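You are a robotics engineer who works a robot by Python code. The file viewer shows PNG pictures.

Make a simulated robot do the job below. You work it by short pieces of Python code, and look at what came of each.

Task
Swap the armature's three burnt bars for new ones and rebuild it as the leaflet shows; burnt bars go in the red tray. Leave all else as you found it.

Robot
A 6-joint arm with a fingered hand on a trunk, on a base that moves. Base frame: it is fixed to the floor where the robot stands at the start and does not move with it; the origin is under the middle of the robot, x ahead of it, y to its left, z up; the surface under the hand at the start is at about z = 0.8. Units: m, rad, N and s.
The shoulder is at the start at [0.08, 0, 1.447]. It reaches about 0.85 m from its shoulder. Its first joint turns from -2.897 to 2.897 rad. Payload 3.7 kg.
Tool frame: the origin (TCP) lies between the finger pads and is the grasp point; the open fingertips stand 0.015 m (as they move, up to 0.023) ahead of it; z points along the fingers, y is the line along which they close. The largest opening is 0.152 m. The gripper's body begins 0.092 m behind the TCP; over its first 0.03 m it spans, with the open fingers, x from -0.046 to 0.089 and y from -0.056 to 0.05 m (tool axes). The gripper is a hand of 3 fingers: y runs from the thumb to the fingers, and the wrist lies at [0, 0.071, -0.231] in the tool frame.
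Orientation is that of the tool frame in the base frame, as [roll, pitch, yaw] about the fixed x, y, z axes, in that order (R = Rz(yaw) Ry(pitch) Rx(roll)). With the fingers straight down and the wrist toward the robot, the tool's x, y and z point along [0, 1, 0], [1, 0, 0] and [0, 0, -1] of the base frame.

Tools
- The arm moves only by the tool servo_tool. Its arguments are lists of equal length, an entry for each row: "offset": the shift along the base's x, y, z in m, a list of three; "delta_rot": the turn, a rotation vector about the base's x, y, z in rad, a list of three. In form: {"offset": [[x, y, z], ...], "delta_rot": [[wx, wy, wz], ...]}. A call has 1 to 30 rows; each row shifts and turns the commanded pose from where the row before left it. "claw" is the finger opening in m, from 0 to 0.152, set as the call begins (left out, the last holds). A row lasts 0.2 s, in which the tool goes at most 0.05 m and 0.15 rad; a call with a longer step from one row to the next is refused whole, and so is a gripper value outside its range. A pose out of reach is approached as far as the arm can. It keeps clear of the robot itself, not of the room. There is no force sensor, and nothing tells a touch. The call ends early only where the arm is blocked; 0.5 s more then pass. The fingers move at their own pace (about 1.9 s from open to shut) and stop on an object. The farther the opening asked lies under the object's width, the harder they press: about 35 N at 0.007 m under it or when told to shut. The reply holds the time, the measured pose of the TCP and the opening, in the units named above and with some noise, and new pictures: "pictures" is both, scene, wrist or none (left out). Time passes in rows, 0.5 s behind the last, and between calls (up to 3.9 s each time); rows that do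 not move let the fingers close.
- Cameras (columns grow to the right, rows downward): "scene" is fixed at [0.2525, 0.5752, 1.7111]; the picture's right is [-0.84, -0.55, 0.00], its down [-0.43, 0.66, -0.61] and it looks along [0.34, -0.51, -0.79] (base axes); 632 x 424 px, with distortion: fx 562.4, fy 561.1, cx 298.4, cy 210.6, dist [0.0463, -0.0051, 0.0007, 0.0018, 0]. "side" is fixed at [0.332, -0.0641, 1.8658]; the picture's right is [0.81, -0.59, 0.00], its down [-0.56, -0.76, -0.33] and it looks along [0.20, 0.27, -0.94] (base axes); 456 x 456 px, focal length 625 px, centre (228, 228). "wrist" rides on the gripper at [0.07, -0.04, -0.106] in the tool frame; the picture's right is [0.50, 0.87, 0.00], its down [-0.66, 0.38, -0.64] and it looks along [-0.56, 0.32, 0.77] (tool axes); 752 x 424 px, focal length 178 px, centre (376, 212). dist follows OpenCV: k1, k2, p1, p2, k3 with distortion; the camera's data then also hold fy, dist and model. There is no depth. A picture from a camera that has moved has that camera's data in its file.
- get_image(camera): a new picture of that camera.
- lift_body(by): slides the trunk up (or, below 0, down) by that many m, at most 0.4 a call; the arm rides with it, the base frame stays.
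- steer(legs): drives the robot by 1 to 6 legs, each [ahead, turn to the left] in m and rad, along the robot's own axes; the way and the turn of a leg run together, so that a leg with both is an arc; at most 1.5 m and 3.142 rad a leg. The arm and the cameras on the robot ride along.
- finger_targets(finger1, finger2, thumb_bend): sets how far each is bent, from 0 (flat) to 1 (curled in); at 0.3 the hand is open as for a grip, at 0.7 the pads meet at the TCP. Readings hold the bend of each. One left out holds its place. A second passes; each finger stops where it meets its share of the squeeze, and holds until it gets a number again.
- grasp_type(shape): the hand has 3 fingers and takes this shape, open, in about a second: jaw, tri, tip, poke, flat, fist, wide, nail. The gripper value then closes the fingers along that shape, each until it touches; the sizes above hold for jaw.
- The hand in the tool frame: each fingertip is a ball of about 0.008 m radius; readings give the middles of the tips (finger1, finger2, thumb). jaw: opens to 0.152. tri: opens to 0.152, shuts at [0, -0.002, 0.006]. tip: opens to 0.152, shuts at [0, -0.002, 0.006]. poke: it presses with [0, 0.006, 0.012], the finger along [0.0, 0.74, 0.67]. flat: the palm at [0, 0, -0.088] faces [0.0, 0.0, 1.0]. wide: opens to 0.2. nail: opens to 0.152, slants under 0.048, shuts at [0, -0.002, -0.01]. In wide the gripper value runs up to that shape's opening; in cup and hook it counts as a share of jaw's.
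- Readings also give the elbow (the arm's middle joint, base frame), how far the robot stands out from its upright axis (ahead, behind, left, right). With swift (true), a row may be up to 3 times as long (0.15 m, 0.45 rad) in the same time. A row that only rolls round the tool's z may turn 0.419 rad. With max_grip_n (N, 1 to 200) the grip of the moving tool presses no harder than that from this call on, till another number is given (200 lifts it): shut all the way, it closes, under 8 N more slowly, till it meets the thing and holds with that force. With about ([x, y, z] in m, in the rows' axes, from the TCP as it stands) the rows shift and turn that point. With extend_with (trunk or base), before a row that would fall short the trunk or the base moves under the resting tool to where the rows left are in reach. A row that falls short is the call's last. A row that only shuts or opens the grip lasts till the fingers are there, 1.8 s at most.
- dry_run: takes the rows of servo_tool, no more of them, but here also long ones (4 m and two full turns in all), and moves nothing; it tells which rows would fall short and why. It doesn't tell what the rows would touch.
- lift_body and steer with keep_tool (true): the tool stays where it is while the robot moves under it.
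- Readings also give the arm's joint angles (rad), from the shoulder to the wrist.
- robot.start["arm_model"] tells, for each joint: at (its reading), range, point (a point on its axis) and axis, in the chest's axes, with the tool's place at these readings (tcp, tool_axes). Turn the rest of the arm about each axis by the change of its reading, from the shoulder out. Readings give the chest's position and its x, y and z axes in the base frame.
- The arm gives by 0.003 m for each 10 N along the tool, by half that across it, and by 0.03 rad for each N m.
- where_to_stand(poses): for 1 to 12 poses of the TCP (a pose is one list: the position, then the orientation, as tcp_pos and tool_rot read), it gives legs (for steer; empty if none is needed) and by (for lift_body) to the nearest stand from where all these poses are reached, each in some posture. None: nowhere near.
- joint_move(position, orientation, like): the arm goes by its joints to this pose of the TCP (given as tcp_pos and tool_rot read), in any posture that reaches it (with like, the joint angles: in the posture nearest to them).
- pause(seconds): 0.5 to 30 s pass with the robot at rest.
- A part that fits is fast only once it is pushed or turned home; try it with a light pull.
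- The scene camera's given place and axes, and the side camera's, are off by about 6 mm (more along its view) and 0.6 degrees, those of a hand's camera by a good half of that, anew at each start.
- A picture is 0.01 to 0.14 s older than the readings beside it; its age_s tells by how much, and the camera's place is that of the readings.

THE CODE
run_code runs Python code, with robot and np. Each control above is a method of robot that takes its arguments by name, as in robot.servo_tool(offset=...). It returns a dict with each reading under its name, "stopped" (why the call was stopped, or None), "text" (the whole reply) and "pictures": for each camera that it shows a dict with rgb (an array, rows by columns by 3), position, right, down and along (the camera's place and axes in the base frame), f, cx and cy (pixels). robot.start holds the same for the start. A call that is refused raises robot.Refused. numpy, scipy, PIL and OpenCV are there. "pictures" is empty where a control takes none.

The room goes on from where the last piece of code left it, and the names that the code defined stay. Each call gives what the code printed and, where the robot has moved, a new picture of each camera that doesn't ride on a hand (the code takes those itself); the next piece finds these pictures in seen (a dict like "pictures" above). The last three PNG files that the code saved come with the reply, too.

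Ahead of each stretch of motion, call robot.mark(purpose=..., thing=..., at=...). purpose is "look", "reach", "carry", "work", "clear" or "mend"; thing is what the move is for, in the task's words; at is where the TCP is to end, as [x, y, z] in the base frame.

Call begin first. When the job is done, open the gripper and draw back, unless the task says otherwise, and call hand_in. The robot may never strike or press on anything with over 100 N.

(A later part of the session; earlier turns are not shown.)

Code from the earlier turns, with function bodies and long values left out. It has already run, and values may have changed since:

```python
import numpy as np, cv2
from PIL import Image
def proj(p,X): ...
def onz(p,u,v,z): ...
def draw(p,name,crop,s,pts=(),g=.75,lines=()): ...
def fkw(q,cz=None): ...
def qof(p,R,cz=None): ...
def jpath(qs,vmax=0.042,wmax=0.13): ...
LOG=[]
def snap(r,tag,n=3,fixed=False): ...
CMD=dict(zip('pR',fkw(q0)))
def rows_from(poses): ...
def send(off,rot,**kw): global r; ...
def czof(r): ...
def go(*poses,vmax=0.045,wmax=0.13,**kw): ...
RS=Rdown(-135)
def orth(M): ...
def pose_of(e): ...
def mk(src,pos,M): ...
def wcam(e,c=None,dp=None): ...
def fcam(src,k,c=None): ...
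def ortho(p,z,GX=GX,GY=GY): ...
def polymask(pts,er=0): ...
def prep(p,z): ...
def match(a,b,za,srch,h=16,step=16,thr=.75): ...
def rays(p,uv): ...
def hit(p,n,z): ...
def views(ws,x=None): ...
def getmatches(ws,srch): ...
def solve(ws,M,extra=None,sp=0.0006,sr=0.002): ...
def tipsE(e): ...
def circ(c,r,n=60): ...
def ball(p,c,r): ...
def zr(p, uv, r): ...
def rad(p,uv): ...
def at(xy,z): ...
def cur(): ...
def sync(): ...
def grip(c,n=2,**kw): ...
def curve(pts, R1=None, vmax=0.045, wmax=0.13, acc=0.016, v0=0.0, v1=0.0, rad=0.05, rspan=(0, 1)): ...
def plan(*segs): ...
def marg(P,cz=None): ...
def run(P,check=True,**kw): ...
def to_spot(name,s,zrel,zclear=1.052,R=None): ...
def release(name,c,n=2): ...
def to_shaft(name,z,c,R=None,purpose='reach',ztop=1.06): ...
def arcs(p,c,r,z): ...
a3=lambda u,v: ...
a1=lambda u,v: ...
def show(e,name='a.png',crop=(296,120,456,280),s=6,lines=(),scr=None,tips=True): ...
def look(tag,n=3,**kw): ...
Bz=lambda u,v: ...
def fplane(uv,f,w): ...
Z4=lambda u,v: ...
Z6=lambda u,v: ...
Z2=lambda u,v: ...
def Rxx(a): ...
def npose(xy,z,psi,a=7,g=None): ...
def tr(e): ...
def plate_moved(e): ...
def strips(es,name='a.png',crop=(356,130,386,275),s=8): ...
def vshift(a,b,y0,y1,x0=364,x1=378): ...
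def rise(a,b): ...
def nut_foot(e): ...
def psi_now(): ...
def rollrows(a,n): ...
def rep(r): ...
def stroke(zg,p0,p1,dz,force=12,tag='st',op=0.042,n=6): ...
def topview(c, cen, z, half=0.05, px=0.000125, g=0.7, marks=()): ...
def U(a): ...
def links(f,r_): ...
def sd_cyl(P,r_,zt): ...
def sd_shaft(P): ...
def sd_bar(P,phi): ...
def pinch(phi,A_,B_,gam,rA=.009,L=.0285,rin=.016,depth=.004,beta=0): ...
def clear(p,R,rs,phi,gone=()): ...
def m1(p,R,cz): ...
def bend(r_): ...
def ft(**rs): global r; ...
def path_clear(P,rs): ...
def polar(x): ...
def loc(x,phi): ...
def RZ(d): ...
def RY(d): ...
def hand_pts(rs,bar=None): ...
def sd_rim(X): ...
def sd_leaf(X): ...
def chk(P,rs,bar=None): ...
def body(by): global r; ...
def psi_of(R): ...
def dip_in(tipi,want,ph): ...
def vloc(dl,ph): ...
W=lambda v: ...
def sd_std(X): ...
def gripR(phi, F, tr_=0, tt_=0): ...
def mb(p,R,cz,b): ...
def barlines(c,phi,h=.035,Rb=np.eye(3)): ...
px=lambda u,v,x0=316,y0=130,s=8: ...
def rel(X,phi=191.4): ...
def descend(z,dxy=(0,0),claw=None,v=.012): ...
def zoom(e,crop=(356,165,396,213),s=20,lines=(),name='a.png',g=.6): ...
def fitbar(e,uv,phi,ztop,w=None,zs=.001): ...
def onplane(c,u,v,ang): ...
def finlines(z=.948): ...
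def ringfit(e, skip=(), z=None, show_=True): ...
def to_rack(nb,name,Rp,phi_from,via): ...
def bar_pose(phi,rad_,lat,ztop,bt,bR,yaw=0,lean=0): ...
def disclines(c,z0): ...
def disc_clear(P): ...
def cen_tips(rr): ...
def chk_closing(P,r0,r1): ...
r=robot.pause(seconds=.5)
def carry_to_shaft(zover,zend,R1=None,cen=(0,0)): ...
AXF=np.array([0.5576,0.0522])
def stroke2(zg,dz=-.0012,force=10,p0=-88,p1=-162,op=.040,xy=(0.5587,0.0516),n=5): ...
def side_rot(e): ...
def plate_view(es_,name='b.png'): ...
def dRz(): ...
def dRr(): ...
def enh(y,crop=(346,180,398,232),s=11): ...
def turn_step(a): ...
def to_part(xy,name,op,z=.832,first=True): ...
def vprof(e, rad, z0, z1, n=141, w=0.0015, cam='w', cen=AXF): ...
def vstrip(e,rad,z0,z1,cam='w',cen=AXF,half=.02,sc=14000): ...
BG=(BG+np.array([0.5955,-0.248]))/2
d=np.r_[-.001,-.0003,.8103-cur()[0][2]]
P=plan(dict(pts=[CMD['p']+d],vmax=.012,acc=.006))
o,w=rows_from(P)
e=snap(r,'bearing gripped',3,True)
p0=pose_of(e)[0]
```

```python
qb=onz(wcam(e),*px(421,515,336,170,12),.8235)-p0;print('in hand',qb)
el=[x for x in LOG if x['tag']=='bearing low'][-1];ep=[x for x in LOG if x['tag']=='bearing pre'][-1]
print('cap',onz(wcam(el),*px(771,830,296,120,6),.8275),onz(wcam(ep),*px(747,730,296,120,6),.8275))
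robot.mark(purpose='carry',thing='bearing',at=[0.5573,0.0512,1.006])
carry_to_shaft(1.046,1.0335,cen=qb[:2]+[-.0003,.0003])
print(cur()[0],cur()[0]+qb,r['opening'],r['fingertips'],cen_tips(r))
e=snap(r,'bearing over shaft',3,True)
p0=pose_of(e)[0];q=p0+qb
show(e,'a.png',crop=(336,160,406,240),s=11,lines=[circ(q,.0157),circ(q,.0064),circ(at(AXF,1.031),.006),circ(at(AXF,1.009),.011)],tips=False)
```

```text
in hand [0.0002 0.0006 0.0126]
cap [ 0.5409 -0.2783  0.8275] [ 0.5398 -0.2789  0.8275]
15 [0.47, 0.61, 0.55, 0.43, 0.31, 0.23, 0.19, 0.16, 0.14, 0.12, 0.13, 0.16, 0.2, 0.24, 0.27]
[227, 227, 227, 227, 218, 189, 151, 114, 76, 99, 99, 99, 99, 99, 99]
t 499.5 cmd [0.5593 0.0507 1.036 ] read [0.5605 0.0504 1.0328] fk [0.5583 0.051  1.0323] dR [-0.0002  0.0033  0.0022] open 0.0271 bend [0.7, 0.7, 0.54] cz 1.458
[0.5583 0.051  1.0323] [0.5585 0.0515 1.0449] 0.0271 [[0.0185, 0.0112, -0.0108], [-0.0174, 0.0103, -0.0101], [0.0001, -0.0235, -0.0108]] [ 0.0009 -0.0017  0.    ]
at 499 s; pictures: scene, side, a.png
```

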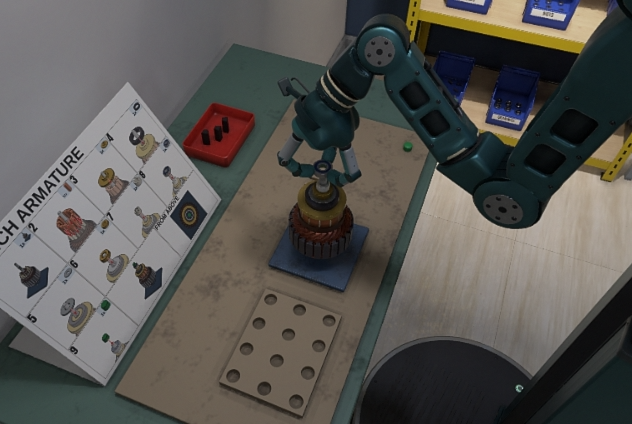

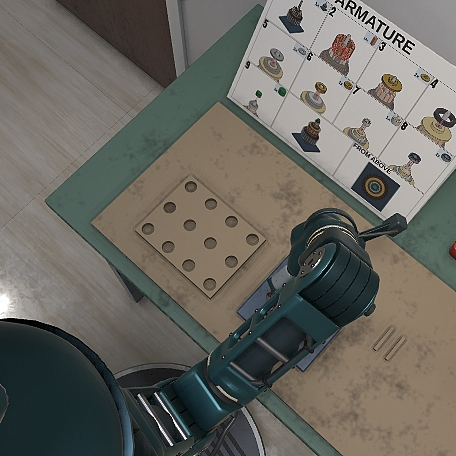

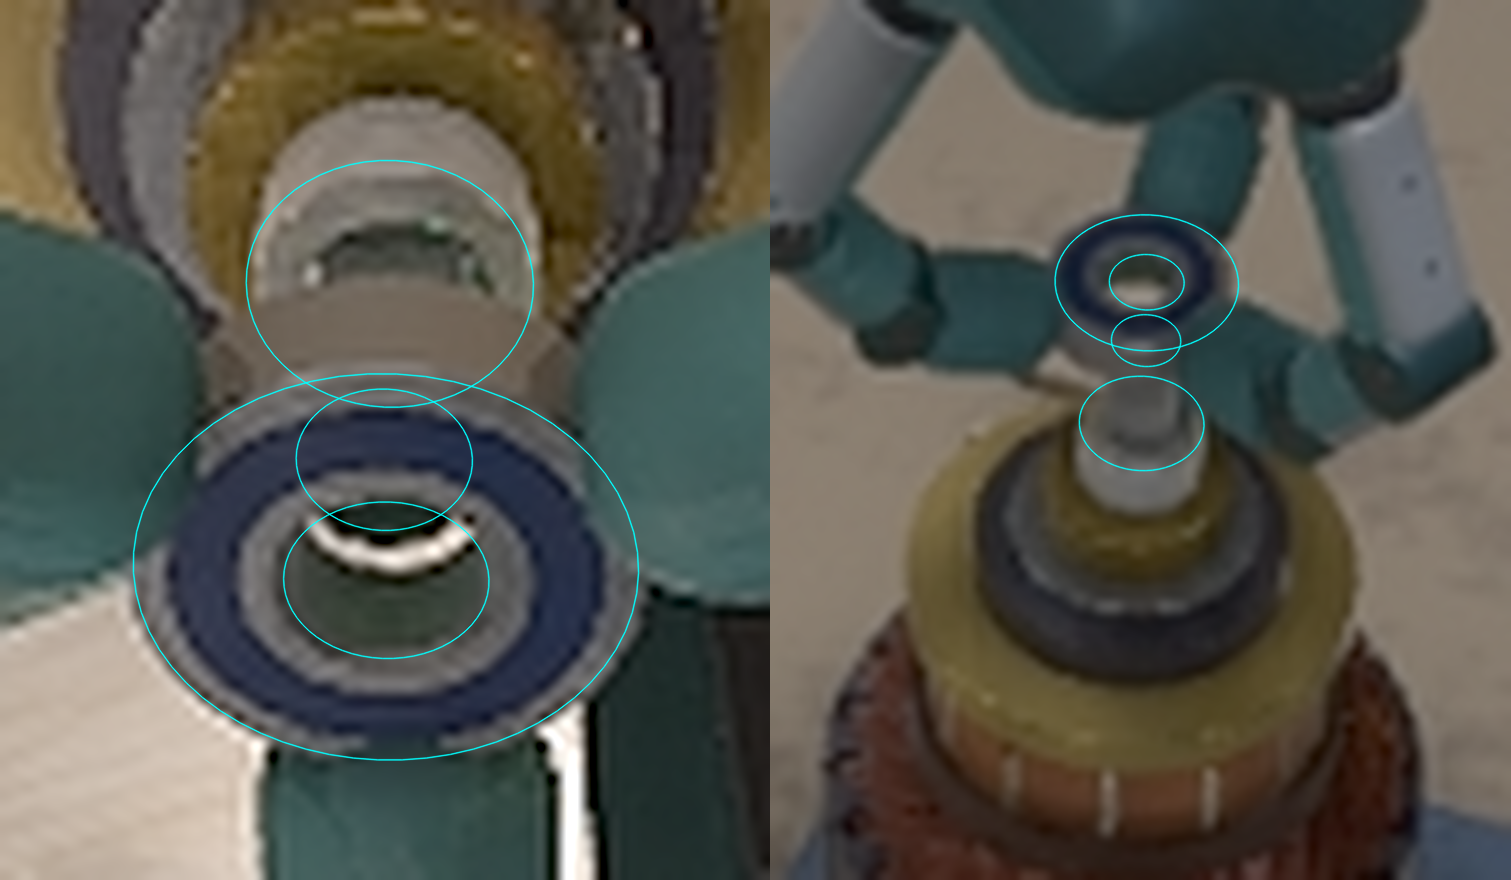

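```python
send([[-.0016,.0007,-.0007],[-.0008,.0004,-.0008]],[[0,0,0]]*2)
e=snap(r,'bearing over shaft2',3,True)
p0=pose_of(e)[0];q=p0+qb;print(q)
show(e,'a.png',crop=(336,160,406,240),s=11,lines=[circ(q,.0157),circ(q,.0064),circ(at(q[:2],1.031),.006),circ(at(q[:2],1.009),.011)],tips=False)
```

```text
t 500.4 cmd [0.5569 0.0518 1.0345] read [0.5578 0.0512 1.0313] fk [0.5563 0.0522 1.0311] dR [0.0004 0.0011 0.0025] open 0.0273 bend [0.7, 0.7, 0.54] cz 1.458
[0.5565 0.0527 1.0438]
at 500 s; pictures: scene, side, a.png
```

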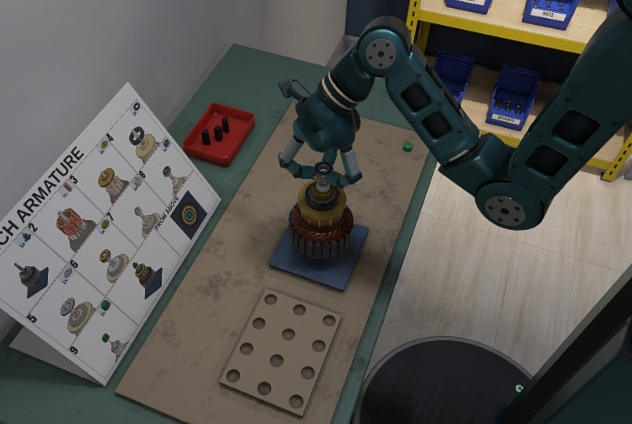

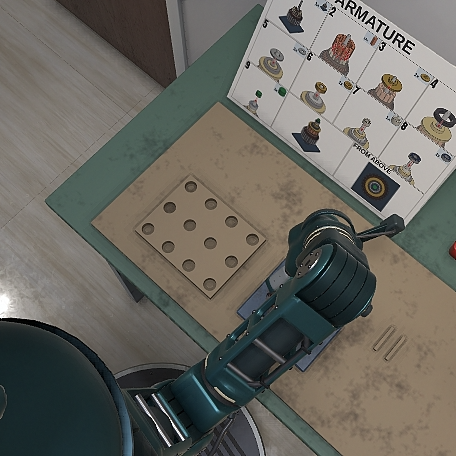

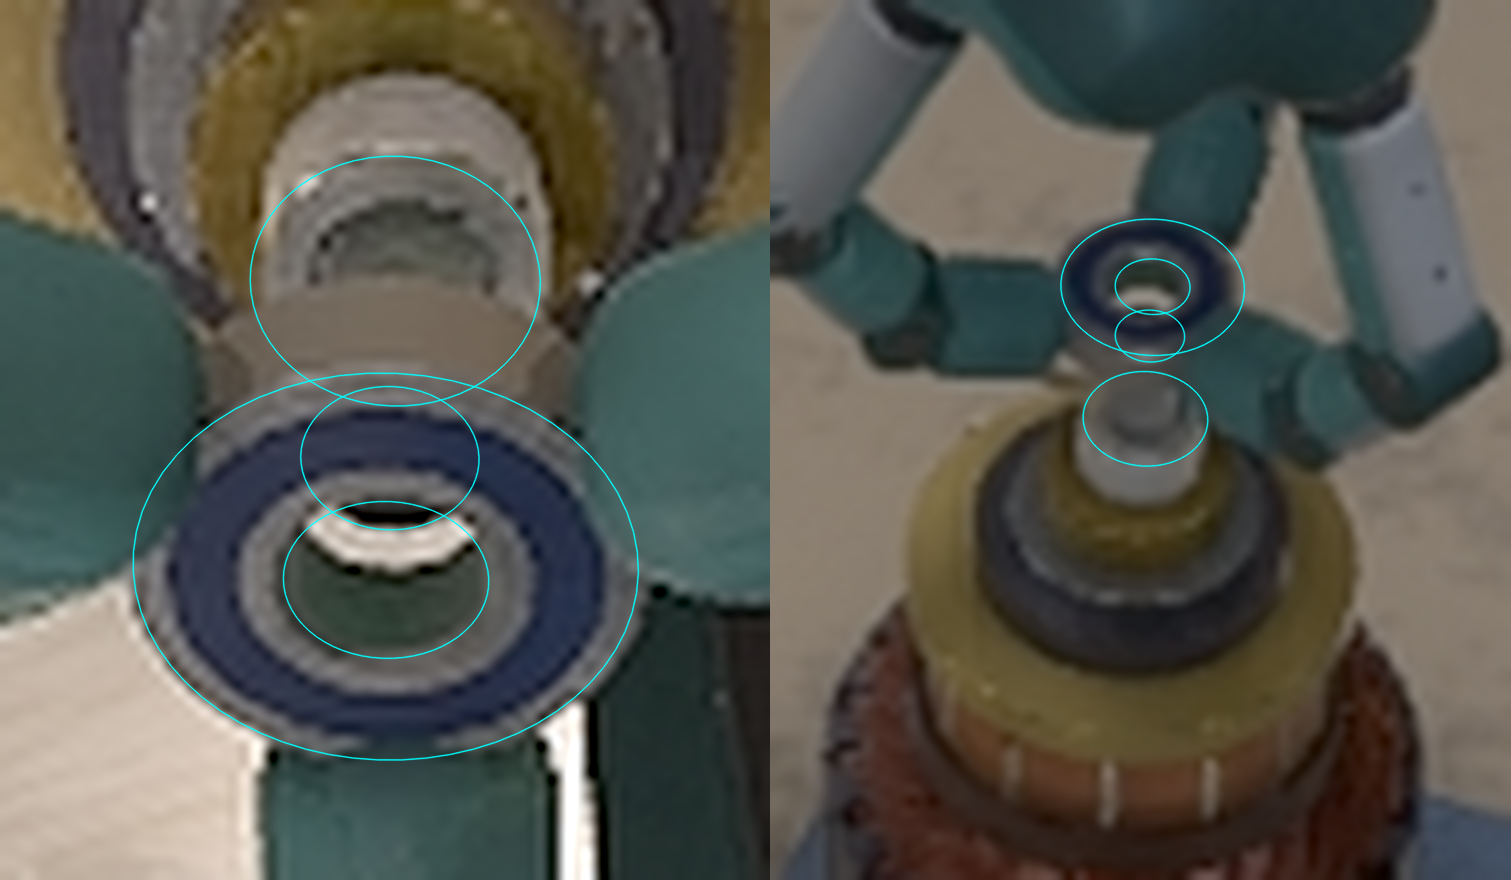

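```python
send([[0,-.0006,-.002],[0,0,-.003],[0,0,-.003],[0,0,-.002]],[[0,0,0]]*4)
lag=cur()[0][2]-CMD['p'][2]+.0037;print('lag',lag,r['opening'],r['fingertips'])
if lag<.0012 and abs(r['opening']-.0272)<.0012:
    descend(1.0085,v=.006)
    print(cur()[0],cur()[0]-CMD['p'],r['opening'],r['fingertips'],cen_tips(r))
e=snap(r,'bearing down',3,True)
E=[LOG[12],e]
Image.fromarray(np.hstack([vstrip(e_,.0157,.985,1.06,half=.02,sc=12000) for e_ in E])).save('a.png')
Image.fromarray(np.hstack([vstrip(e_,.0157,.985,1.06,cam='s',half=.02,sc=12000) for e_ in E])).save('b.png')
```

```text
t 501.7 cmd [0.5569 0.0512 1.0245] read [0.5579 0.0519 1.0203] fk [0.5568 0.0513 1.0208] dR [0.0013 0.0025 0.0018] open 0.0272 bend [0.7, 0.7, 0.54] cz 1.458
lag 6.6096321844257705e-06 0.0272 [[0.0185, 0.0112, -0.0108], [-0.0174, 0.0103, -0.0101], [0.0001, -0.0235, -0.0108]]
t 502.8 cmd [0.5569 0.0512 1.0122] read [0.5571 0.0511 1.01  ] fk [0.5569 0.0511 1.0089] dR [0.0013 0.001  0.0033] open 0.0275 bend [0.7, 0.7, 0.54] cz 1.458
[0.5569 0.0511 1.0089] [ 0.     -0.0002 -0.0033] 0.0275 [[0.0185, 0.0112, -0.0108], [-0.0174, 0.0103, -0.0101], [0.0001, -0.0235, -0.0108]] [ 0.0009 -0.0017  0.    ]
at 503 s; pictures: scene, side, a.png, b.png
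```

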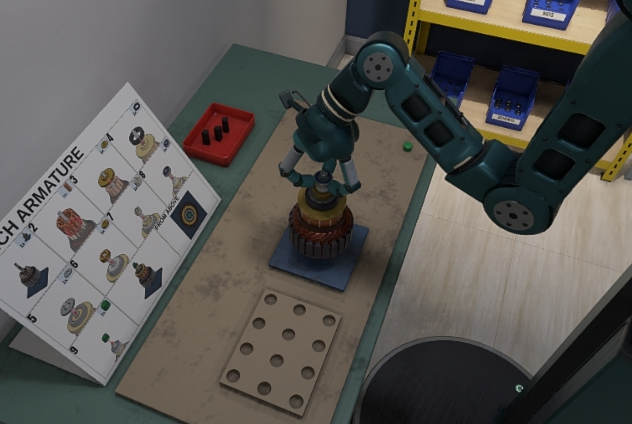

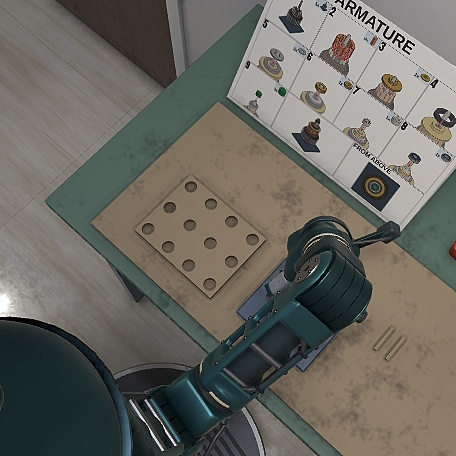

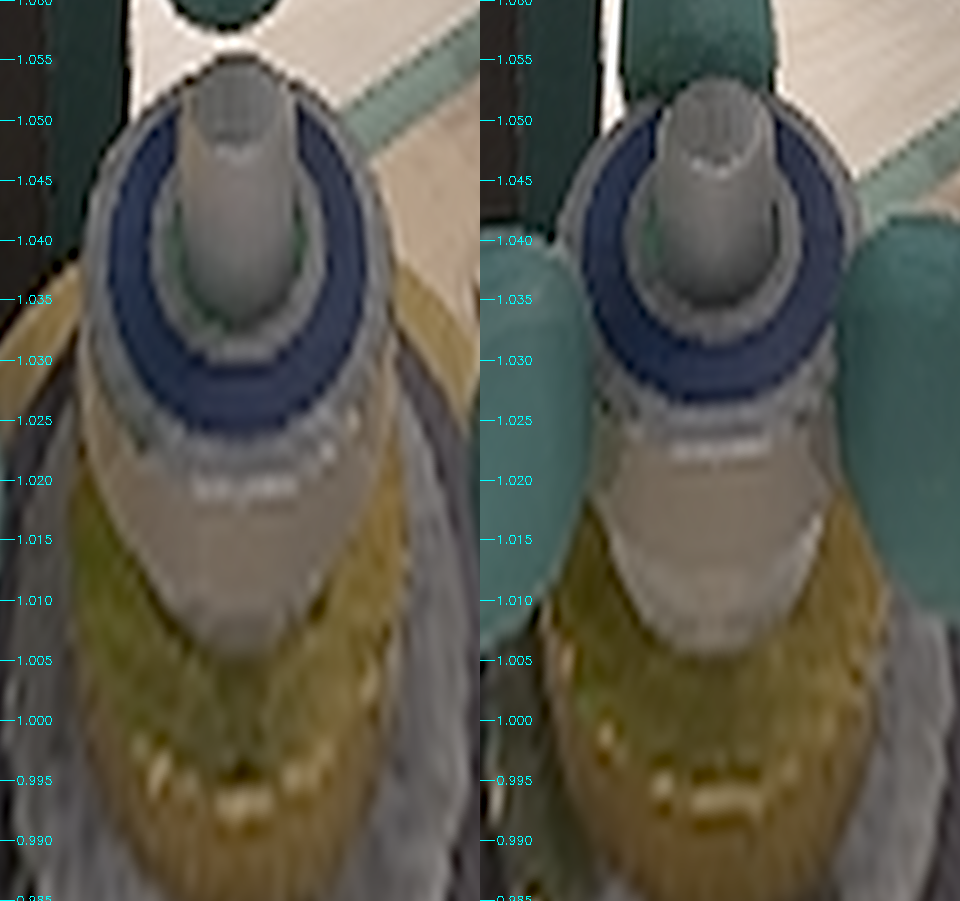

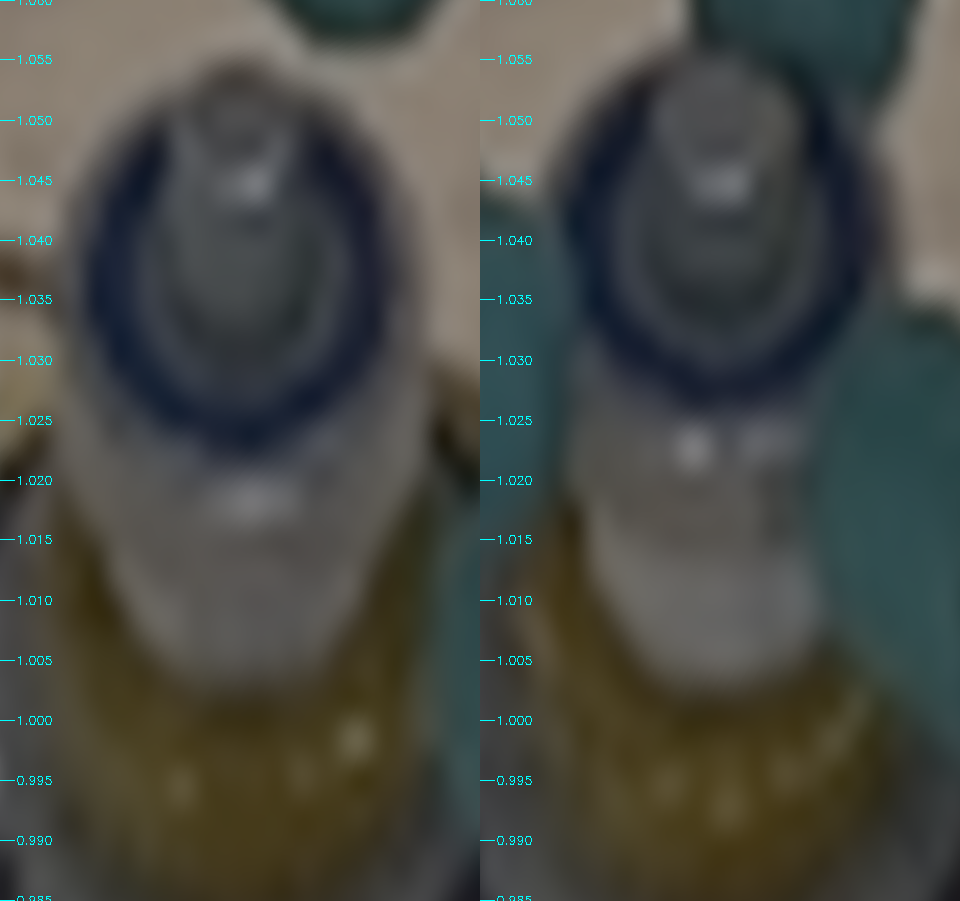

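```python
robot.mark(purpose='work',thing='bearing',at=[0.557,0.0512,1.004])
dz=[-.002,-.002,-.002,-.002,-.0015]
send([[0,0,d] for d in dz],[[0,0,0]]*len(dz),claw=0.0,max_grip_n=24)
print(cur()[0],cur()[0]-CMD['p'],r['opening'],r['fingertips'])
e=snap(r,'bearing pressed',3,True)
E=[LOG[12],e]
Image.fromarray(np.hstack([vstrip(e_,.0157,.985,1.06,half=.02,sc=12000) for e_ in E])).save('a.png')
Image.fromarray(np.hstack([vstrip(e_,.0157,.985,1.06,cam='s',half=.02,sc=12000) for e_ in E])).save('b.png')
```

```text
t 504.3 cmd [0.5569 0.0512 1.0027] read [0.5566 0.0516 1.0063] fk [0.5585 0.0514 1.0051] dR [ 0.0027 -0.007   0.0023] open 0.0278 bend [0.7, 0.71, 0.54] cz 1.458
[0.5585 0.0514 1.0051] [0.0016 0.0001 0.0024] 0.0278 [[0.0185, 0.0112, -0.0108], [-0.0172, 0.0103, -0.0108], [0.0, -0.0215, -0.0112]]
at 504 s; pictures: scene, side, a.png, b.png
```

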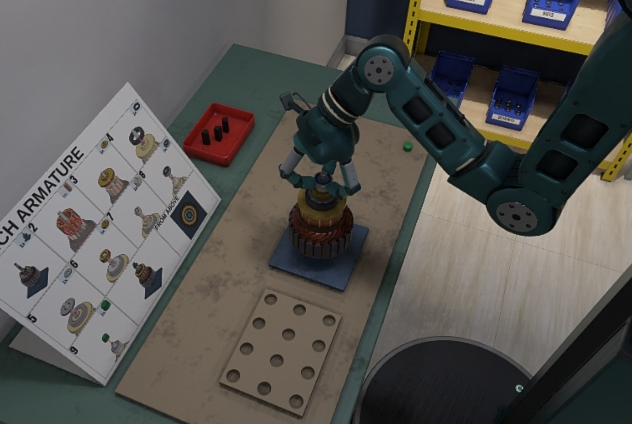

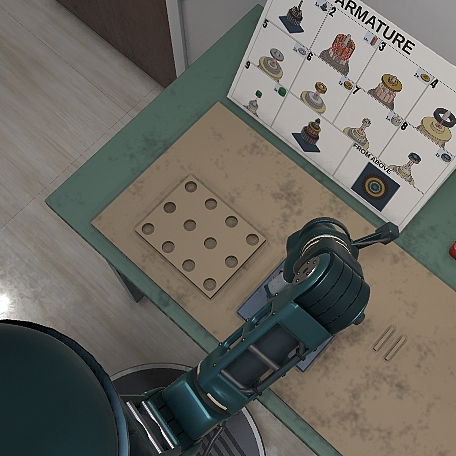

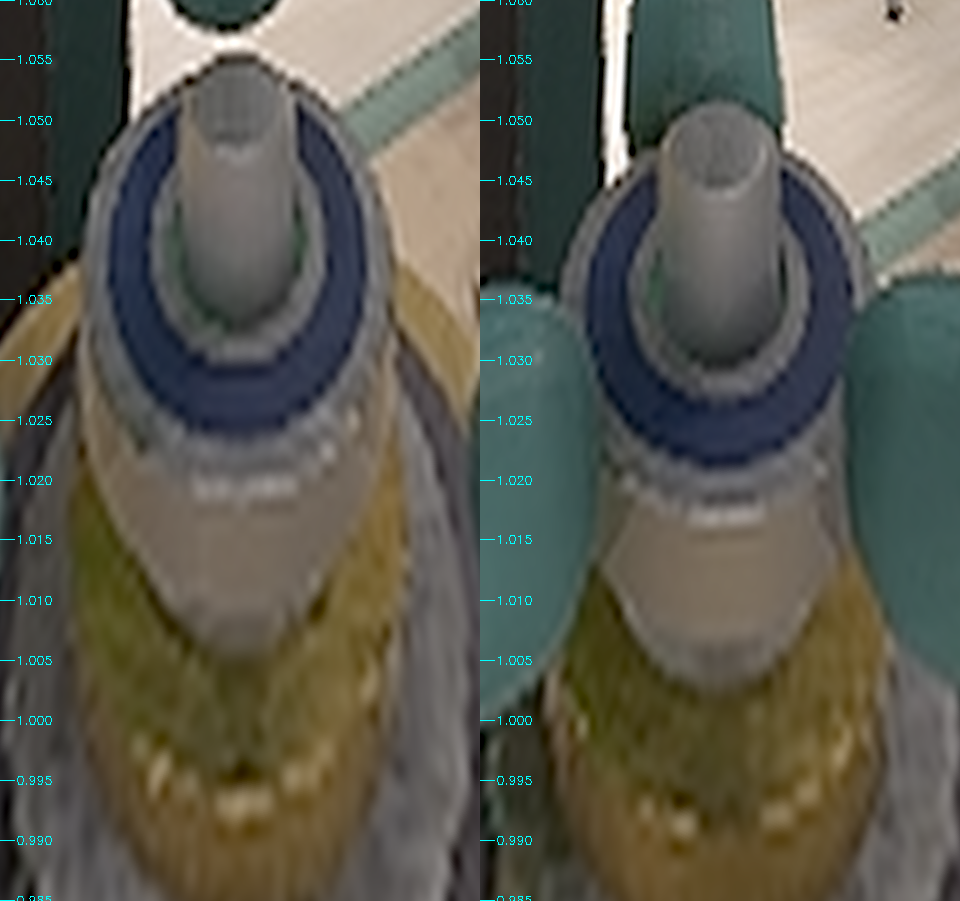

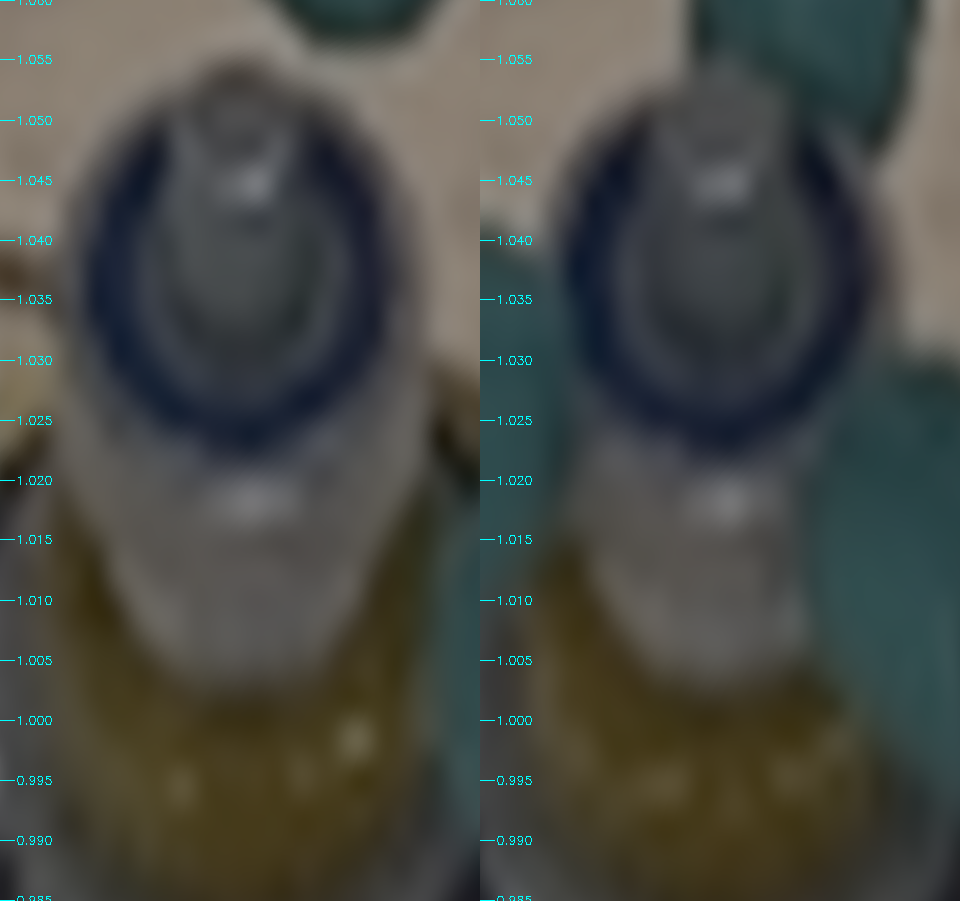

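```python
robot.mark(purpose='work',thing='bearing',at=[0.557,0.0512,1.007])
send([[0,0,.004],[0,0,.0025],[0,0,.0015]],[[0,0,0]]*3)
print(cur()[0],cur()[0]-CMD['p'],r['opening'],r['fingertips'])
e=snap(r,'bearing pulled',3,True)
E=[LOG[12],LOG[-2],e]
Image.fromarray(np.hstack([vstrip(e_,.0157,.985,1.06,half=.02,sc=12000) for e_ in E])).save('a.png')
Image.fromarray(np.hstack([vstrip(e_,.0157,.985,1.06,cam='s',half=.02,sc=12000) for e_ in E])).save('b.png')
```

```text
t 505.4 cmd [0.5569 0.0512 1.0107] read [0.5586 0.0525 1.0062] fk [0.556  0.0512 1.0059] dR [0.001  0.0053 0.0013] open 0.0265 bend [0.7, 0.7, 0.54] cz 1.458
[0.556  0.0512 1.0059] [-0.0009 -0.     -0.0048] 0.0265 [[0.0183, 0.0111, -0.0112], [-0.0174, 0.0098, -0.0099], [0.0, -0.0215, -0.0112]]
at 505 s; pictures: scene, side, a.png, b.png
```

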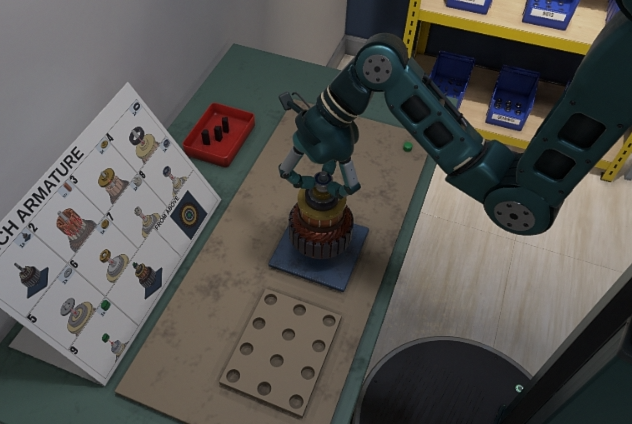

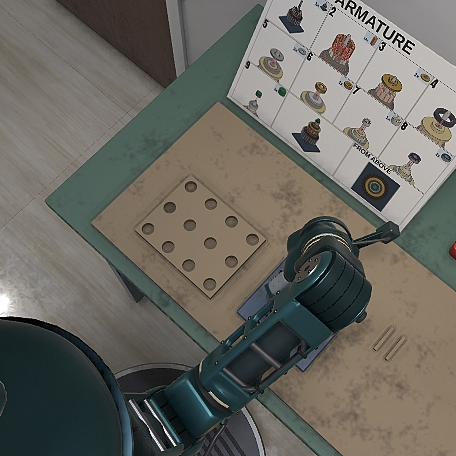

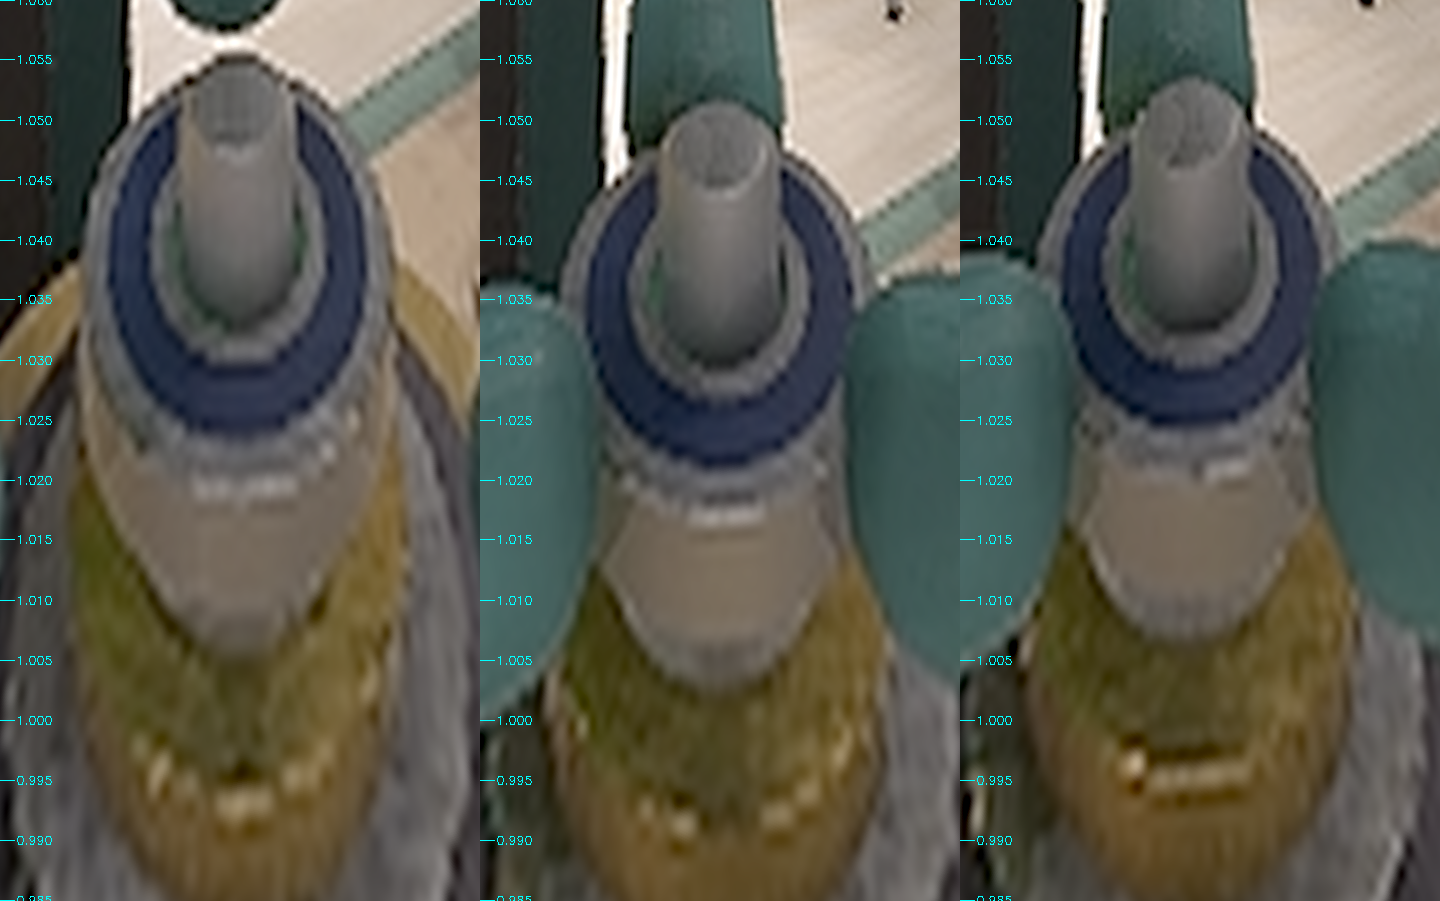

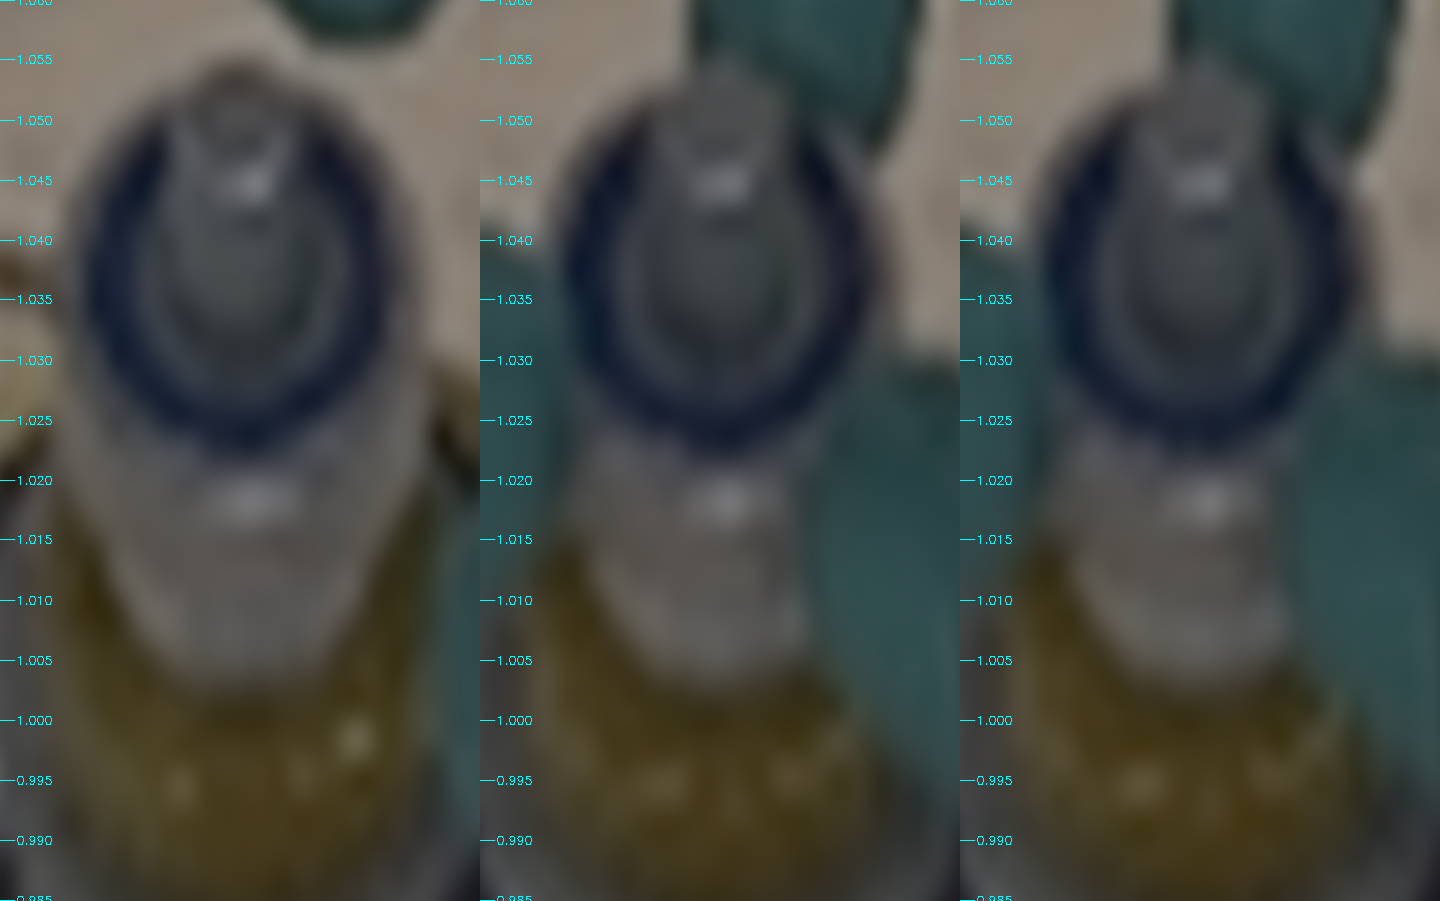

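```python
CP=np.array([0.5400,-0.2787])
OFFS=np.array([-.0008,.0002,-.0038])
to_part(CP,'green cap',.038,z=.832)
e=snap(r,'cap pre',3,True)
show(e,'a.png',lines=[circ(at(CP,.8275),.0095),circ(at(CP,.8135),.0095)])
Image.fromarray(np.hstack([vstrip(e_,.0157,.985,1.06,cam='s',half=.02,sc=12000) for e_ in (LOG[12],e)])).save('b.png')
print(cur()[0],CP)
```

```text
t 506.6 cmd [0.5569 0.0512 1.0107] read [0.5593 0.0515 1.0075] fk [0.5574 0.0507 1.0081] dR [-0.      0.0009  0.0018] open 0.0371 bend [0.66, 0.66, 0.51] cz 1.458
15 [0.33, 0.27, 0.17, 0.14, 0.1, 0.09, 0.1, 0.12, 0.15, 0.18, 0.23, 0.34, 0.43, 0.49, 0.52] [[-0.001, -0.001, 1.018], [-0.001, -0.001, 1.035], [-0.002, -0.015, 1.056], [-0.004, -0.053, 1.052], [-0.007, -0.095, 1.045], [-0.009, -0.135, 1.031], [-0.011, -0.172, 1.011]]
t 510.2 cmd [ 0.5408 -0.2789  0.8358] read [ 0.5399 -0.2781  0.833 ] fk [ 0.5395 -0.2788  0.8325] dR [0.0011 0.0021 0.0018] open 0.0376 bend [0.65, 0.65, 0.51] cz 1.458
[ 0.5395 -0.2788  0.8325] [ 0.54   -0.2787]
at 510 s; pictures: scene, side, a.png, b.png
```

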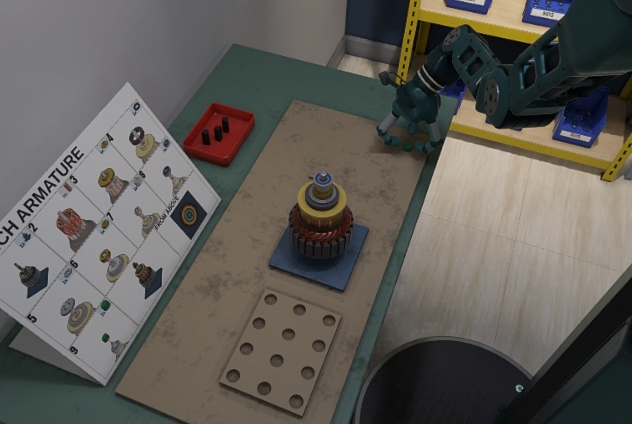

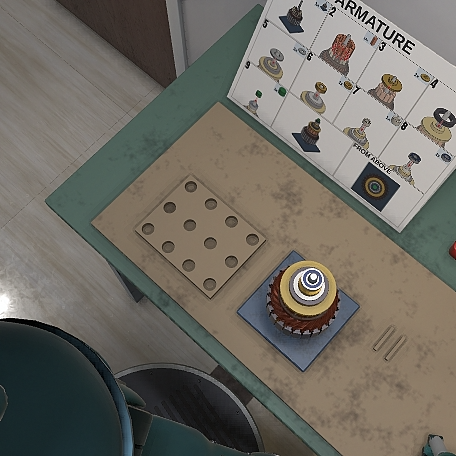

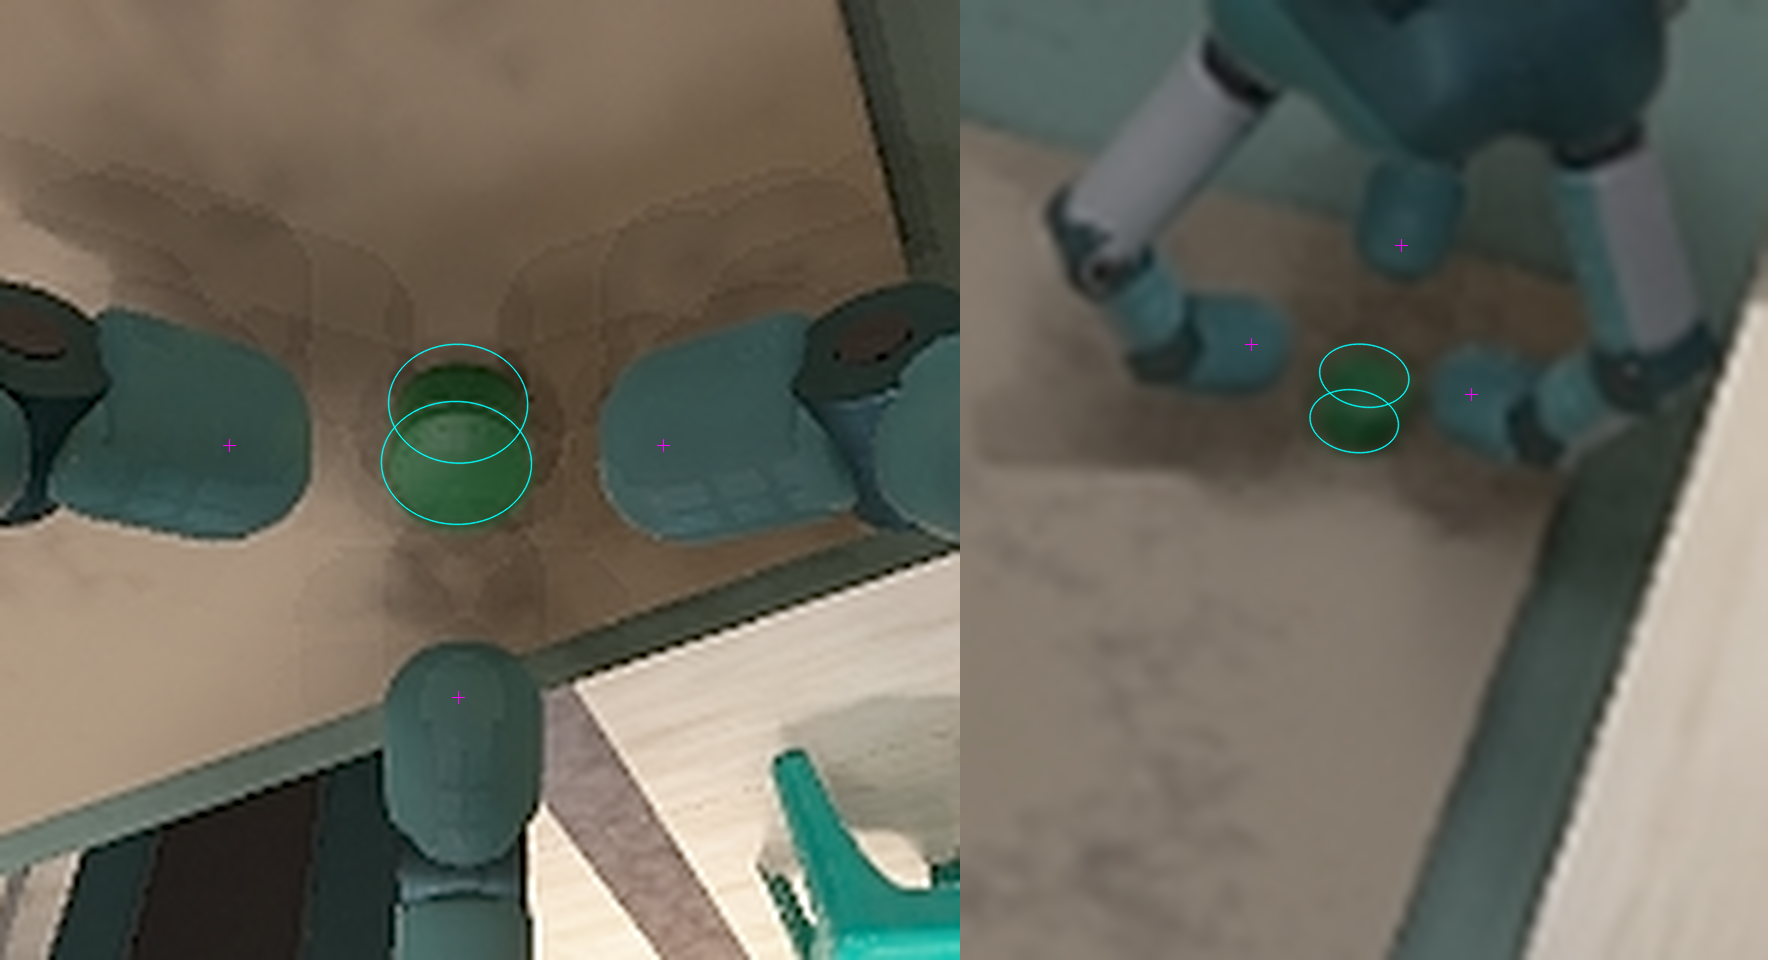

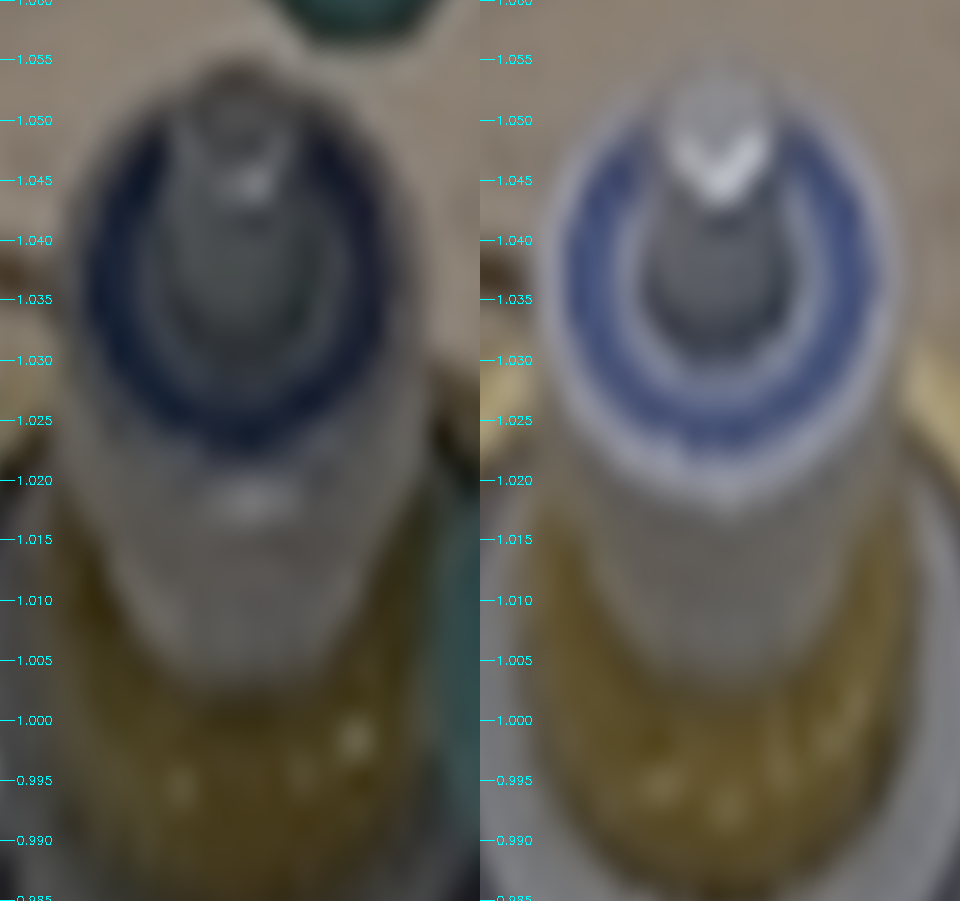

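```python
from scipy.optimize import minimize
from scipy.spatial import ConvexHull
def gmask(c,crop,s=6):
    x0,y0,x1,y1=crop;im=cv2.resize(c.get('f32',c['rgb'])[y0:y1,x0:x1].astype(np.float32),None,fx=s,fy=s,interpolation=cv2.INTER_CUBIC)
    g=im[...,1];return ((g-np.maximum(im[...,0],im[...,2]))/(g+8)>.13)
def silh(c,crop,x,y,z0,z1,rr,s=6,shape=None):
    X=np.r_[circ([x,y,z0],rr),circ([x,y,z1],rr)];uv=(proj(c,X)-crop[:2]+.5)*s-.5
    m=np.zeros(shape,np.uint8);cv2.fillConvexPoly(m,np.round(uv[ConvexHull(uv).vertices]*16).astype(np.int32),255,cv2.LINE_AA,4);return m/255.
V=[(wcam(e),(352,172,392,216)),(wcam(ep),(402,220,438,254)),(wcam(el),(405,235,442,270))]
M=[gmask(c,cr) for c,cr in V]
def cost(v,idx):
    return sum(((silh(V[i][0],V[i][1],v[0]/1e3,v[1]/1e3,.8135,.8135+v[2]/1e3,v[3]/1e3,shape=M[i].shape)-M[i])**2).sum() for i in idx)
for idx in ([0],[1],[2],[0,1,2]):
    s_=minimize(cost,[538,-278,12,9.3],args=(idx,),method='Nelder-Mead',options=dict(initial_simplex=np.array([538,-278,12,9.3])+np.r_[np.zeros((1,4)),np.eye(4)*1.5]));print(idx,s_.x.round(2),round(s_.fun))
    if idx==[0]: v0=s_.x/1e3
show(e,'a.png',crop=(346,165,400,220),s=14,lines=[circ([v0[0],v0[1],.8135+v0[2]],v0[3]),circ([v0[0],v0[1],.8135],v0[3])],tips=False)
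Image.fromarray(np.hstack([draw(wcam(LOG[i]),None,(336,160,406,250),6) for i in (4,5,6)])).save('b.png')
```

```text
[0] [ 537.23 -278.28   12.16    9.29] 357
[1] [ 537.08 -278.93   12.07    9.05] 170
[2] [ 536.98 -278.42   12.25    9.07] 211
[0, 1, 2] [ 537.26 -278.48   12.35    9.15] 1792
at 510 s; pictures: a.png, b.png
```

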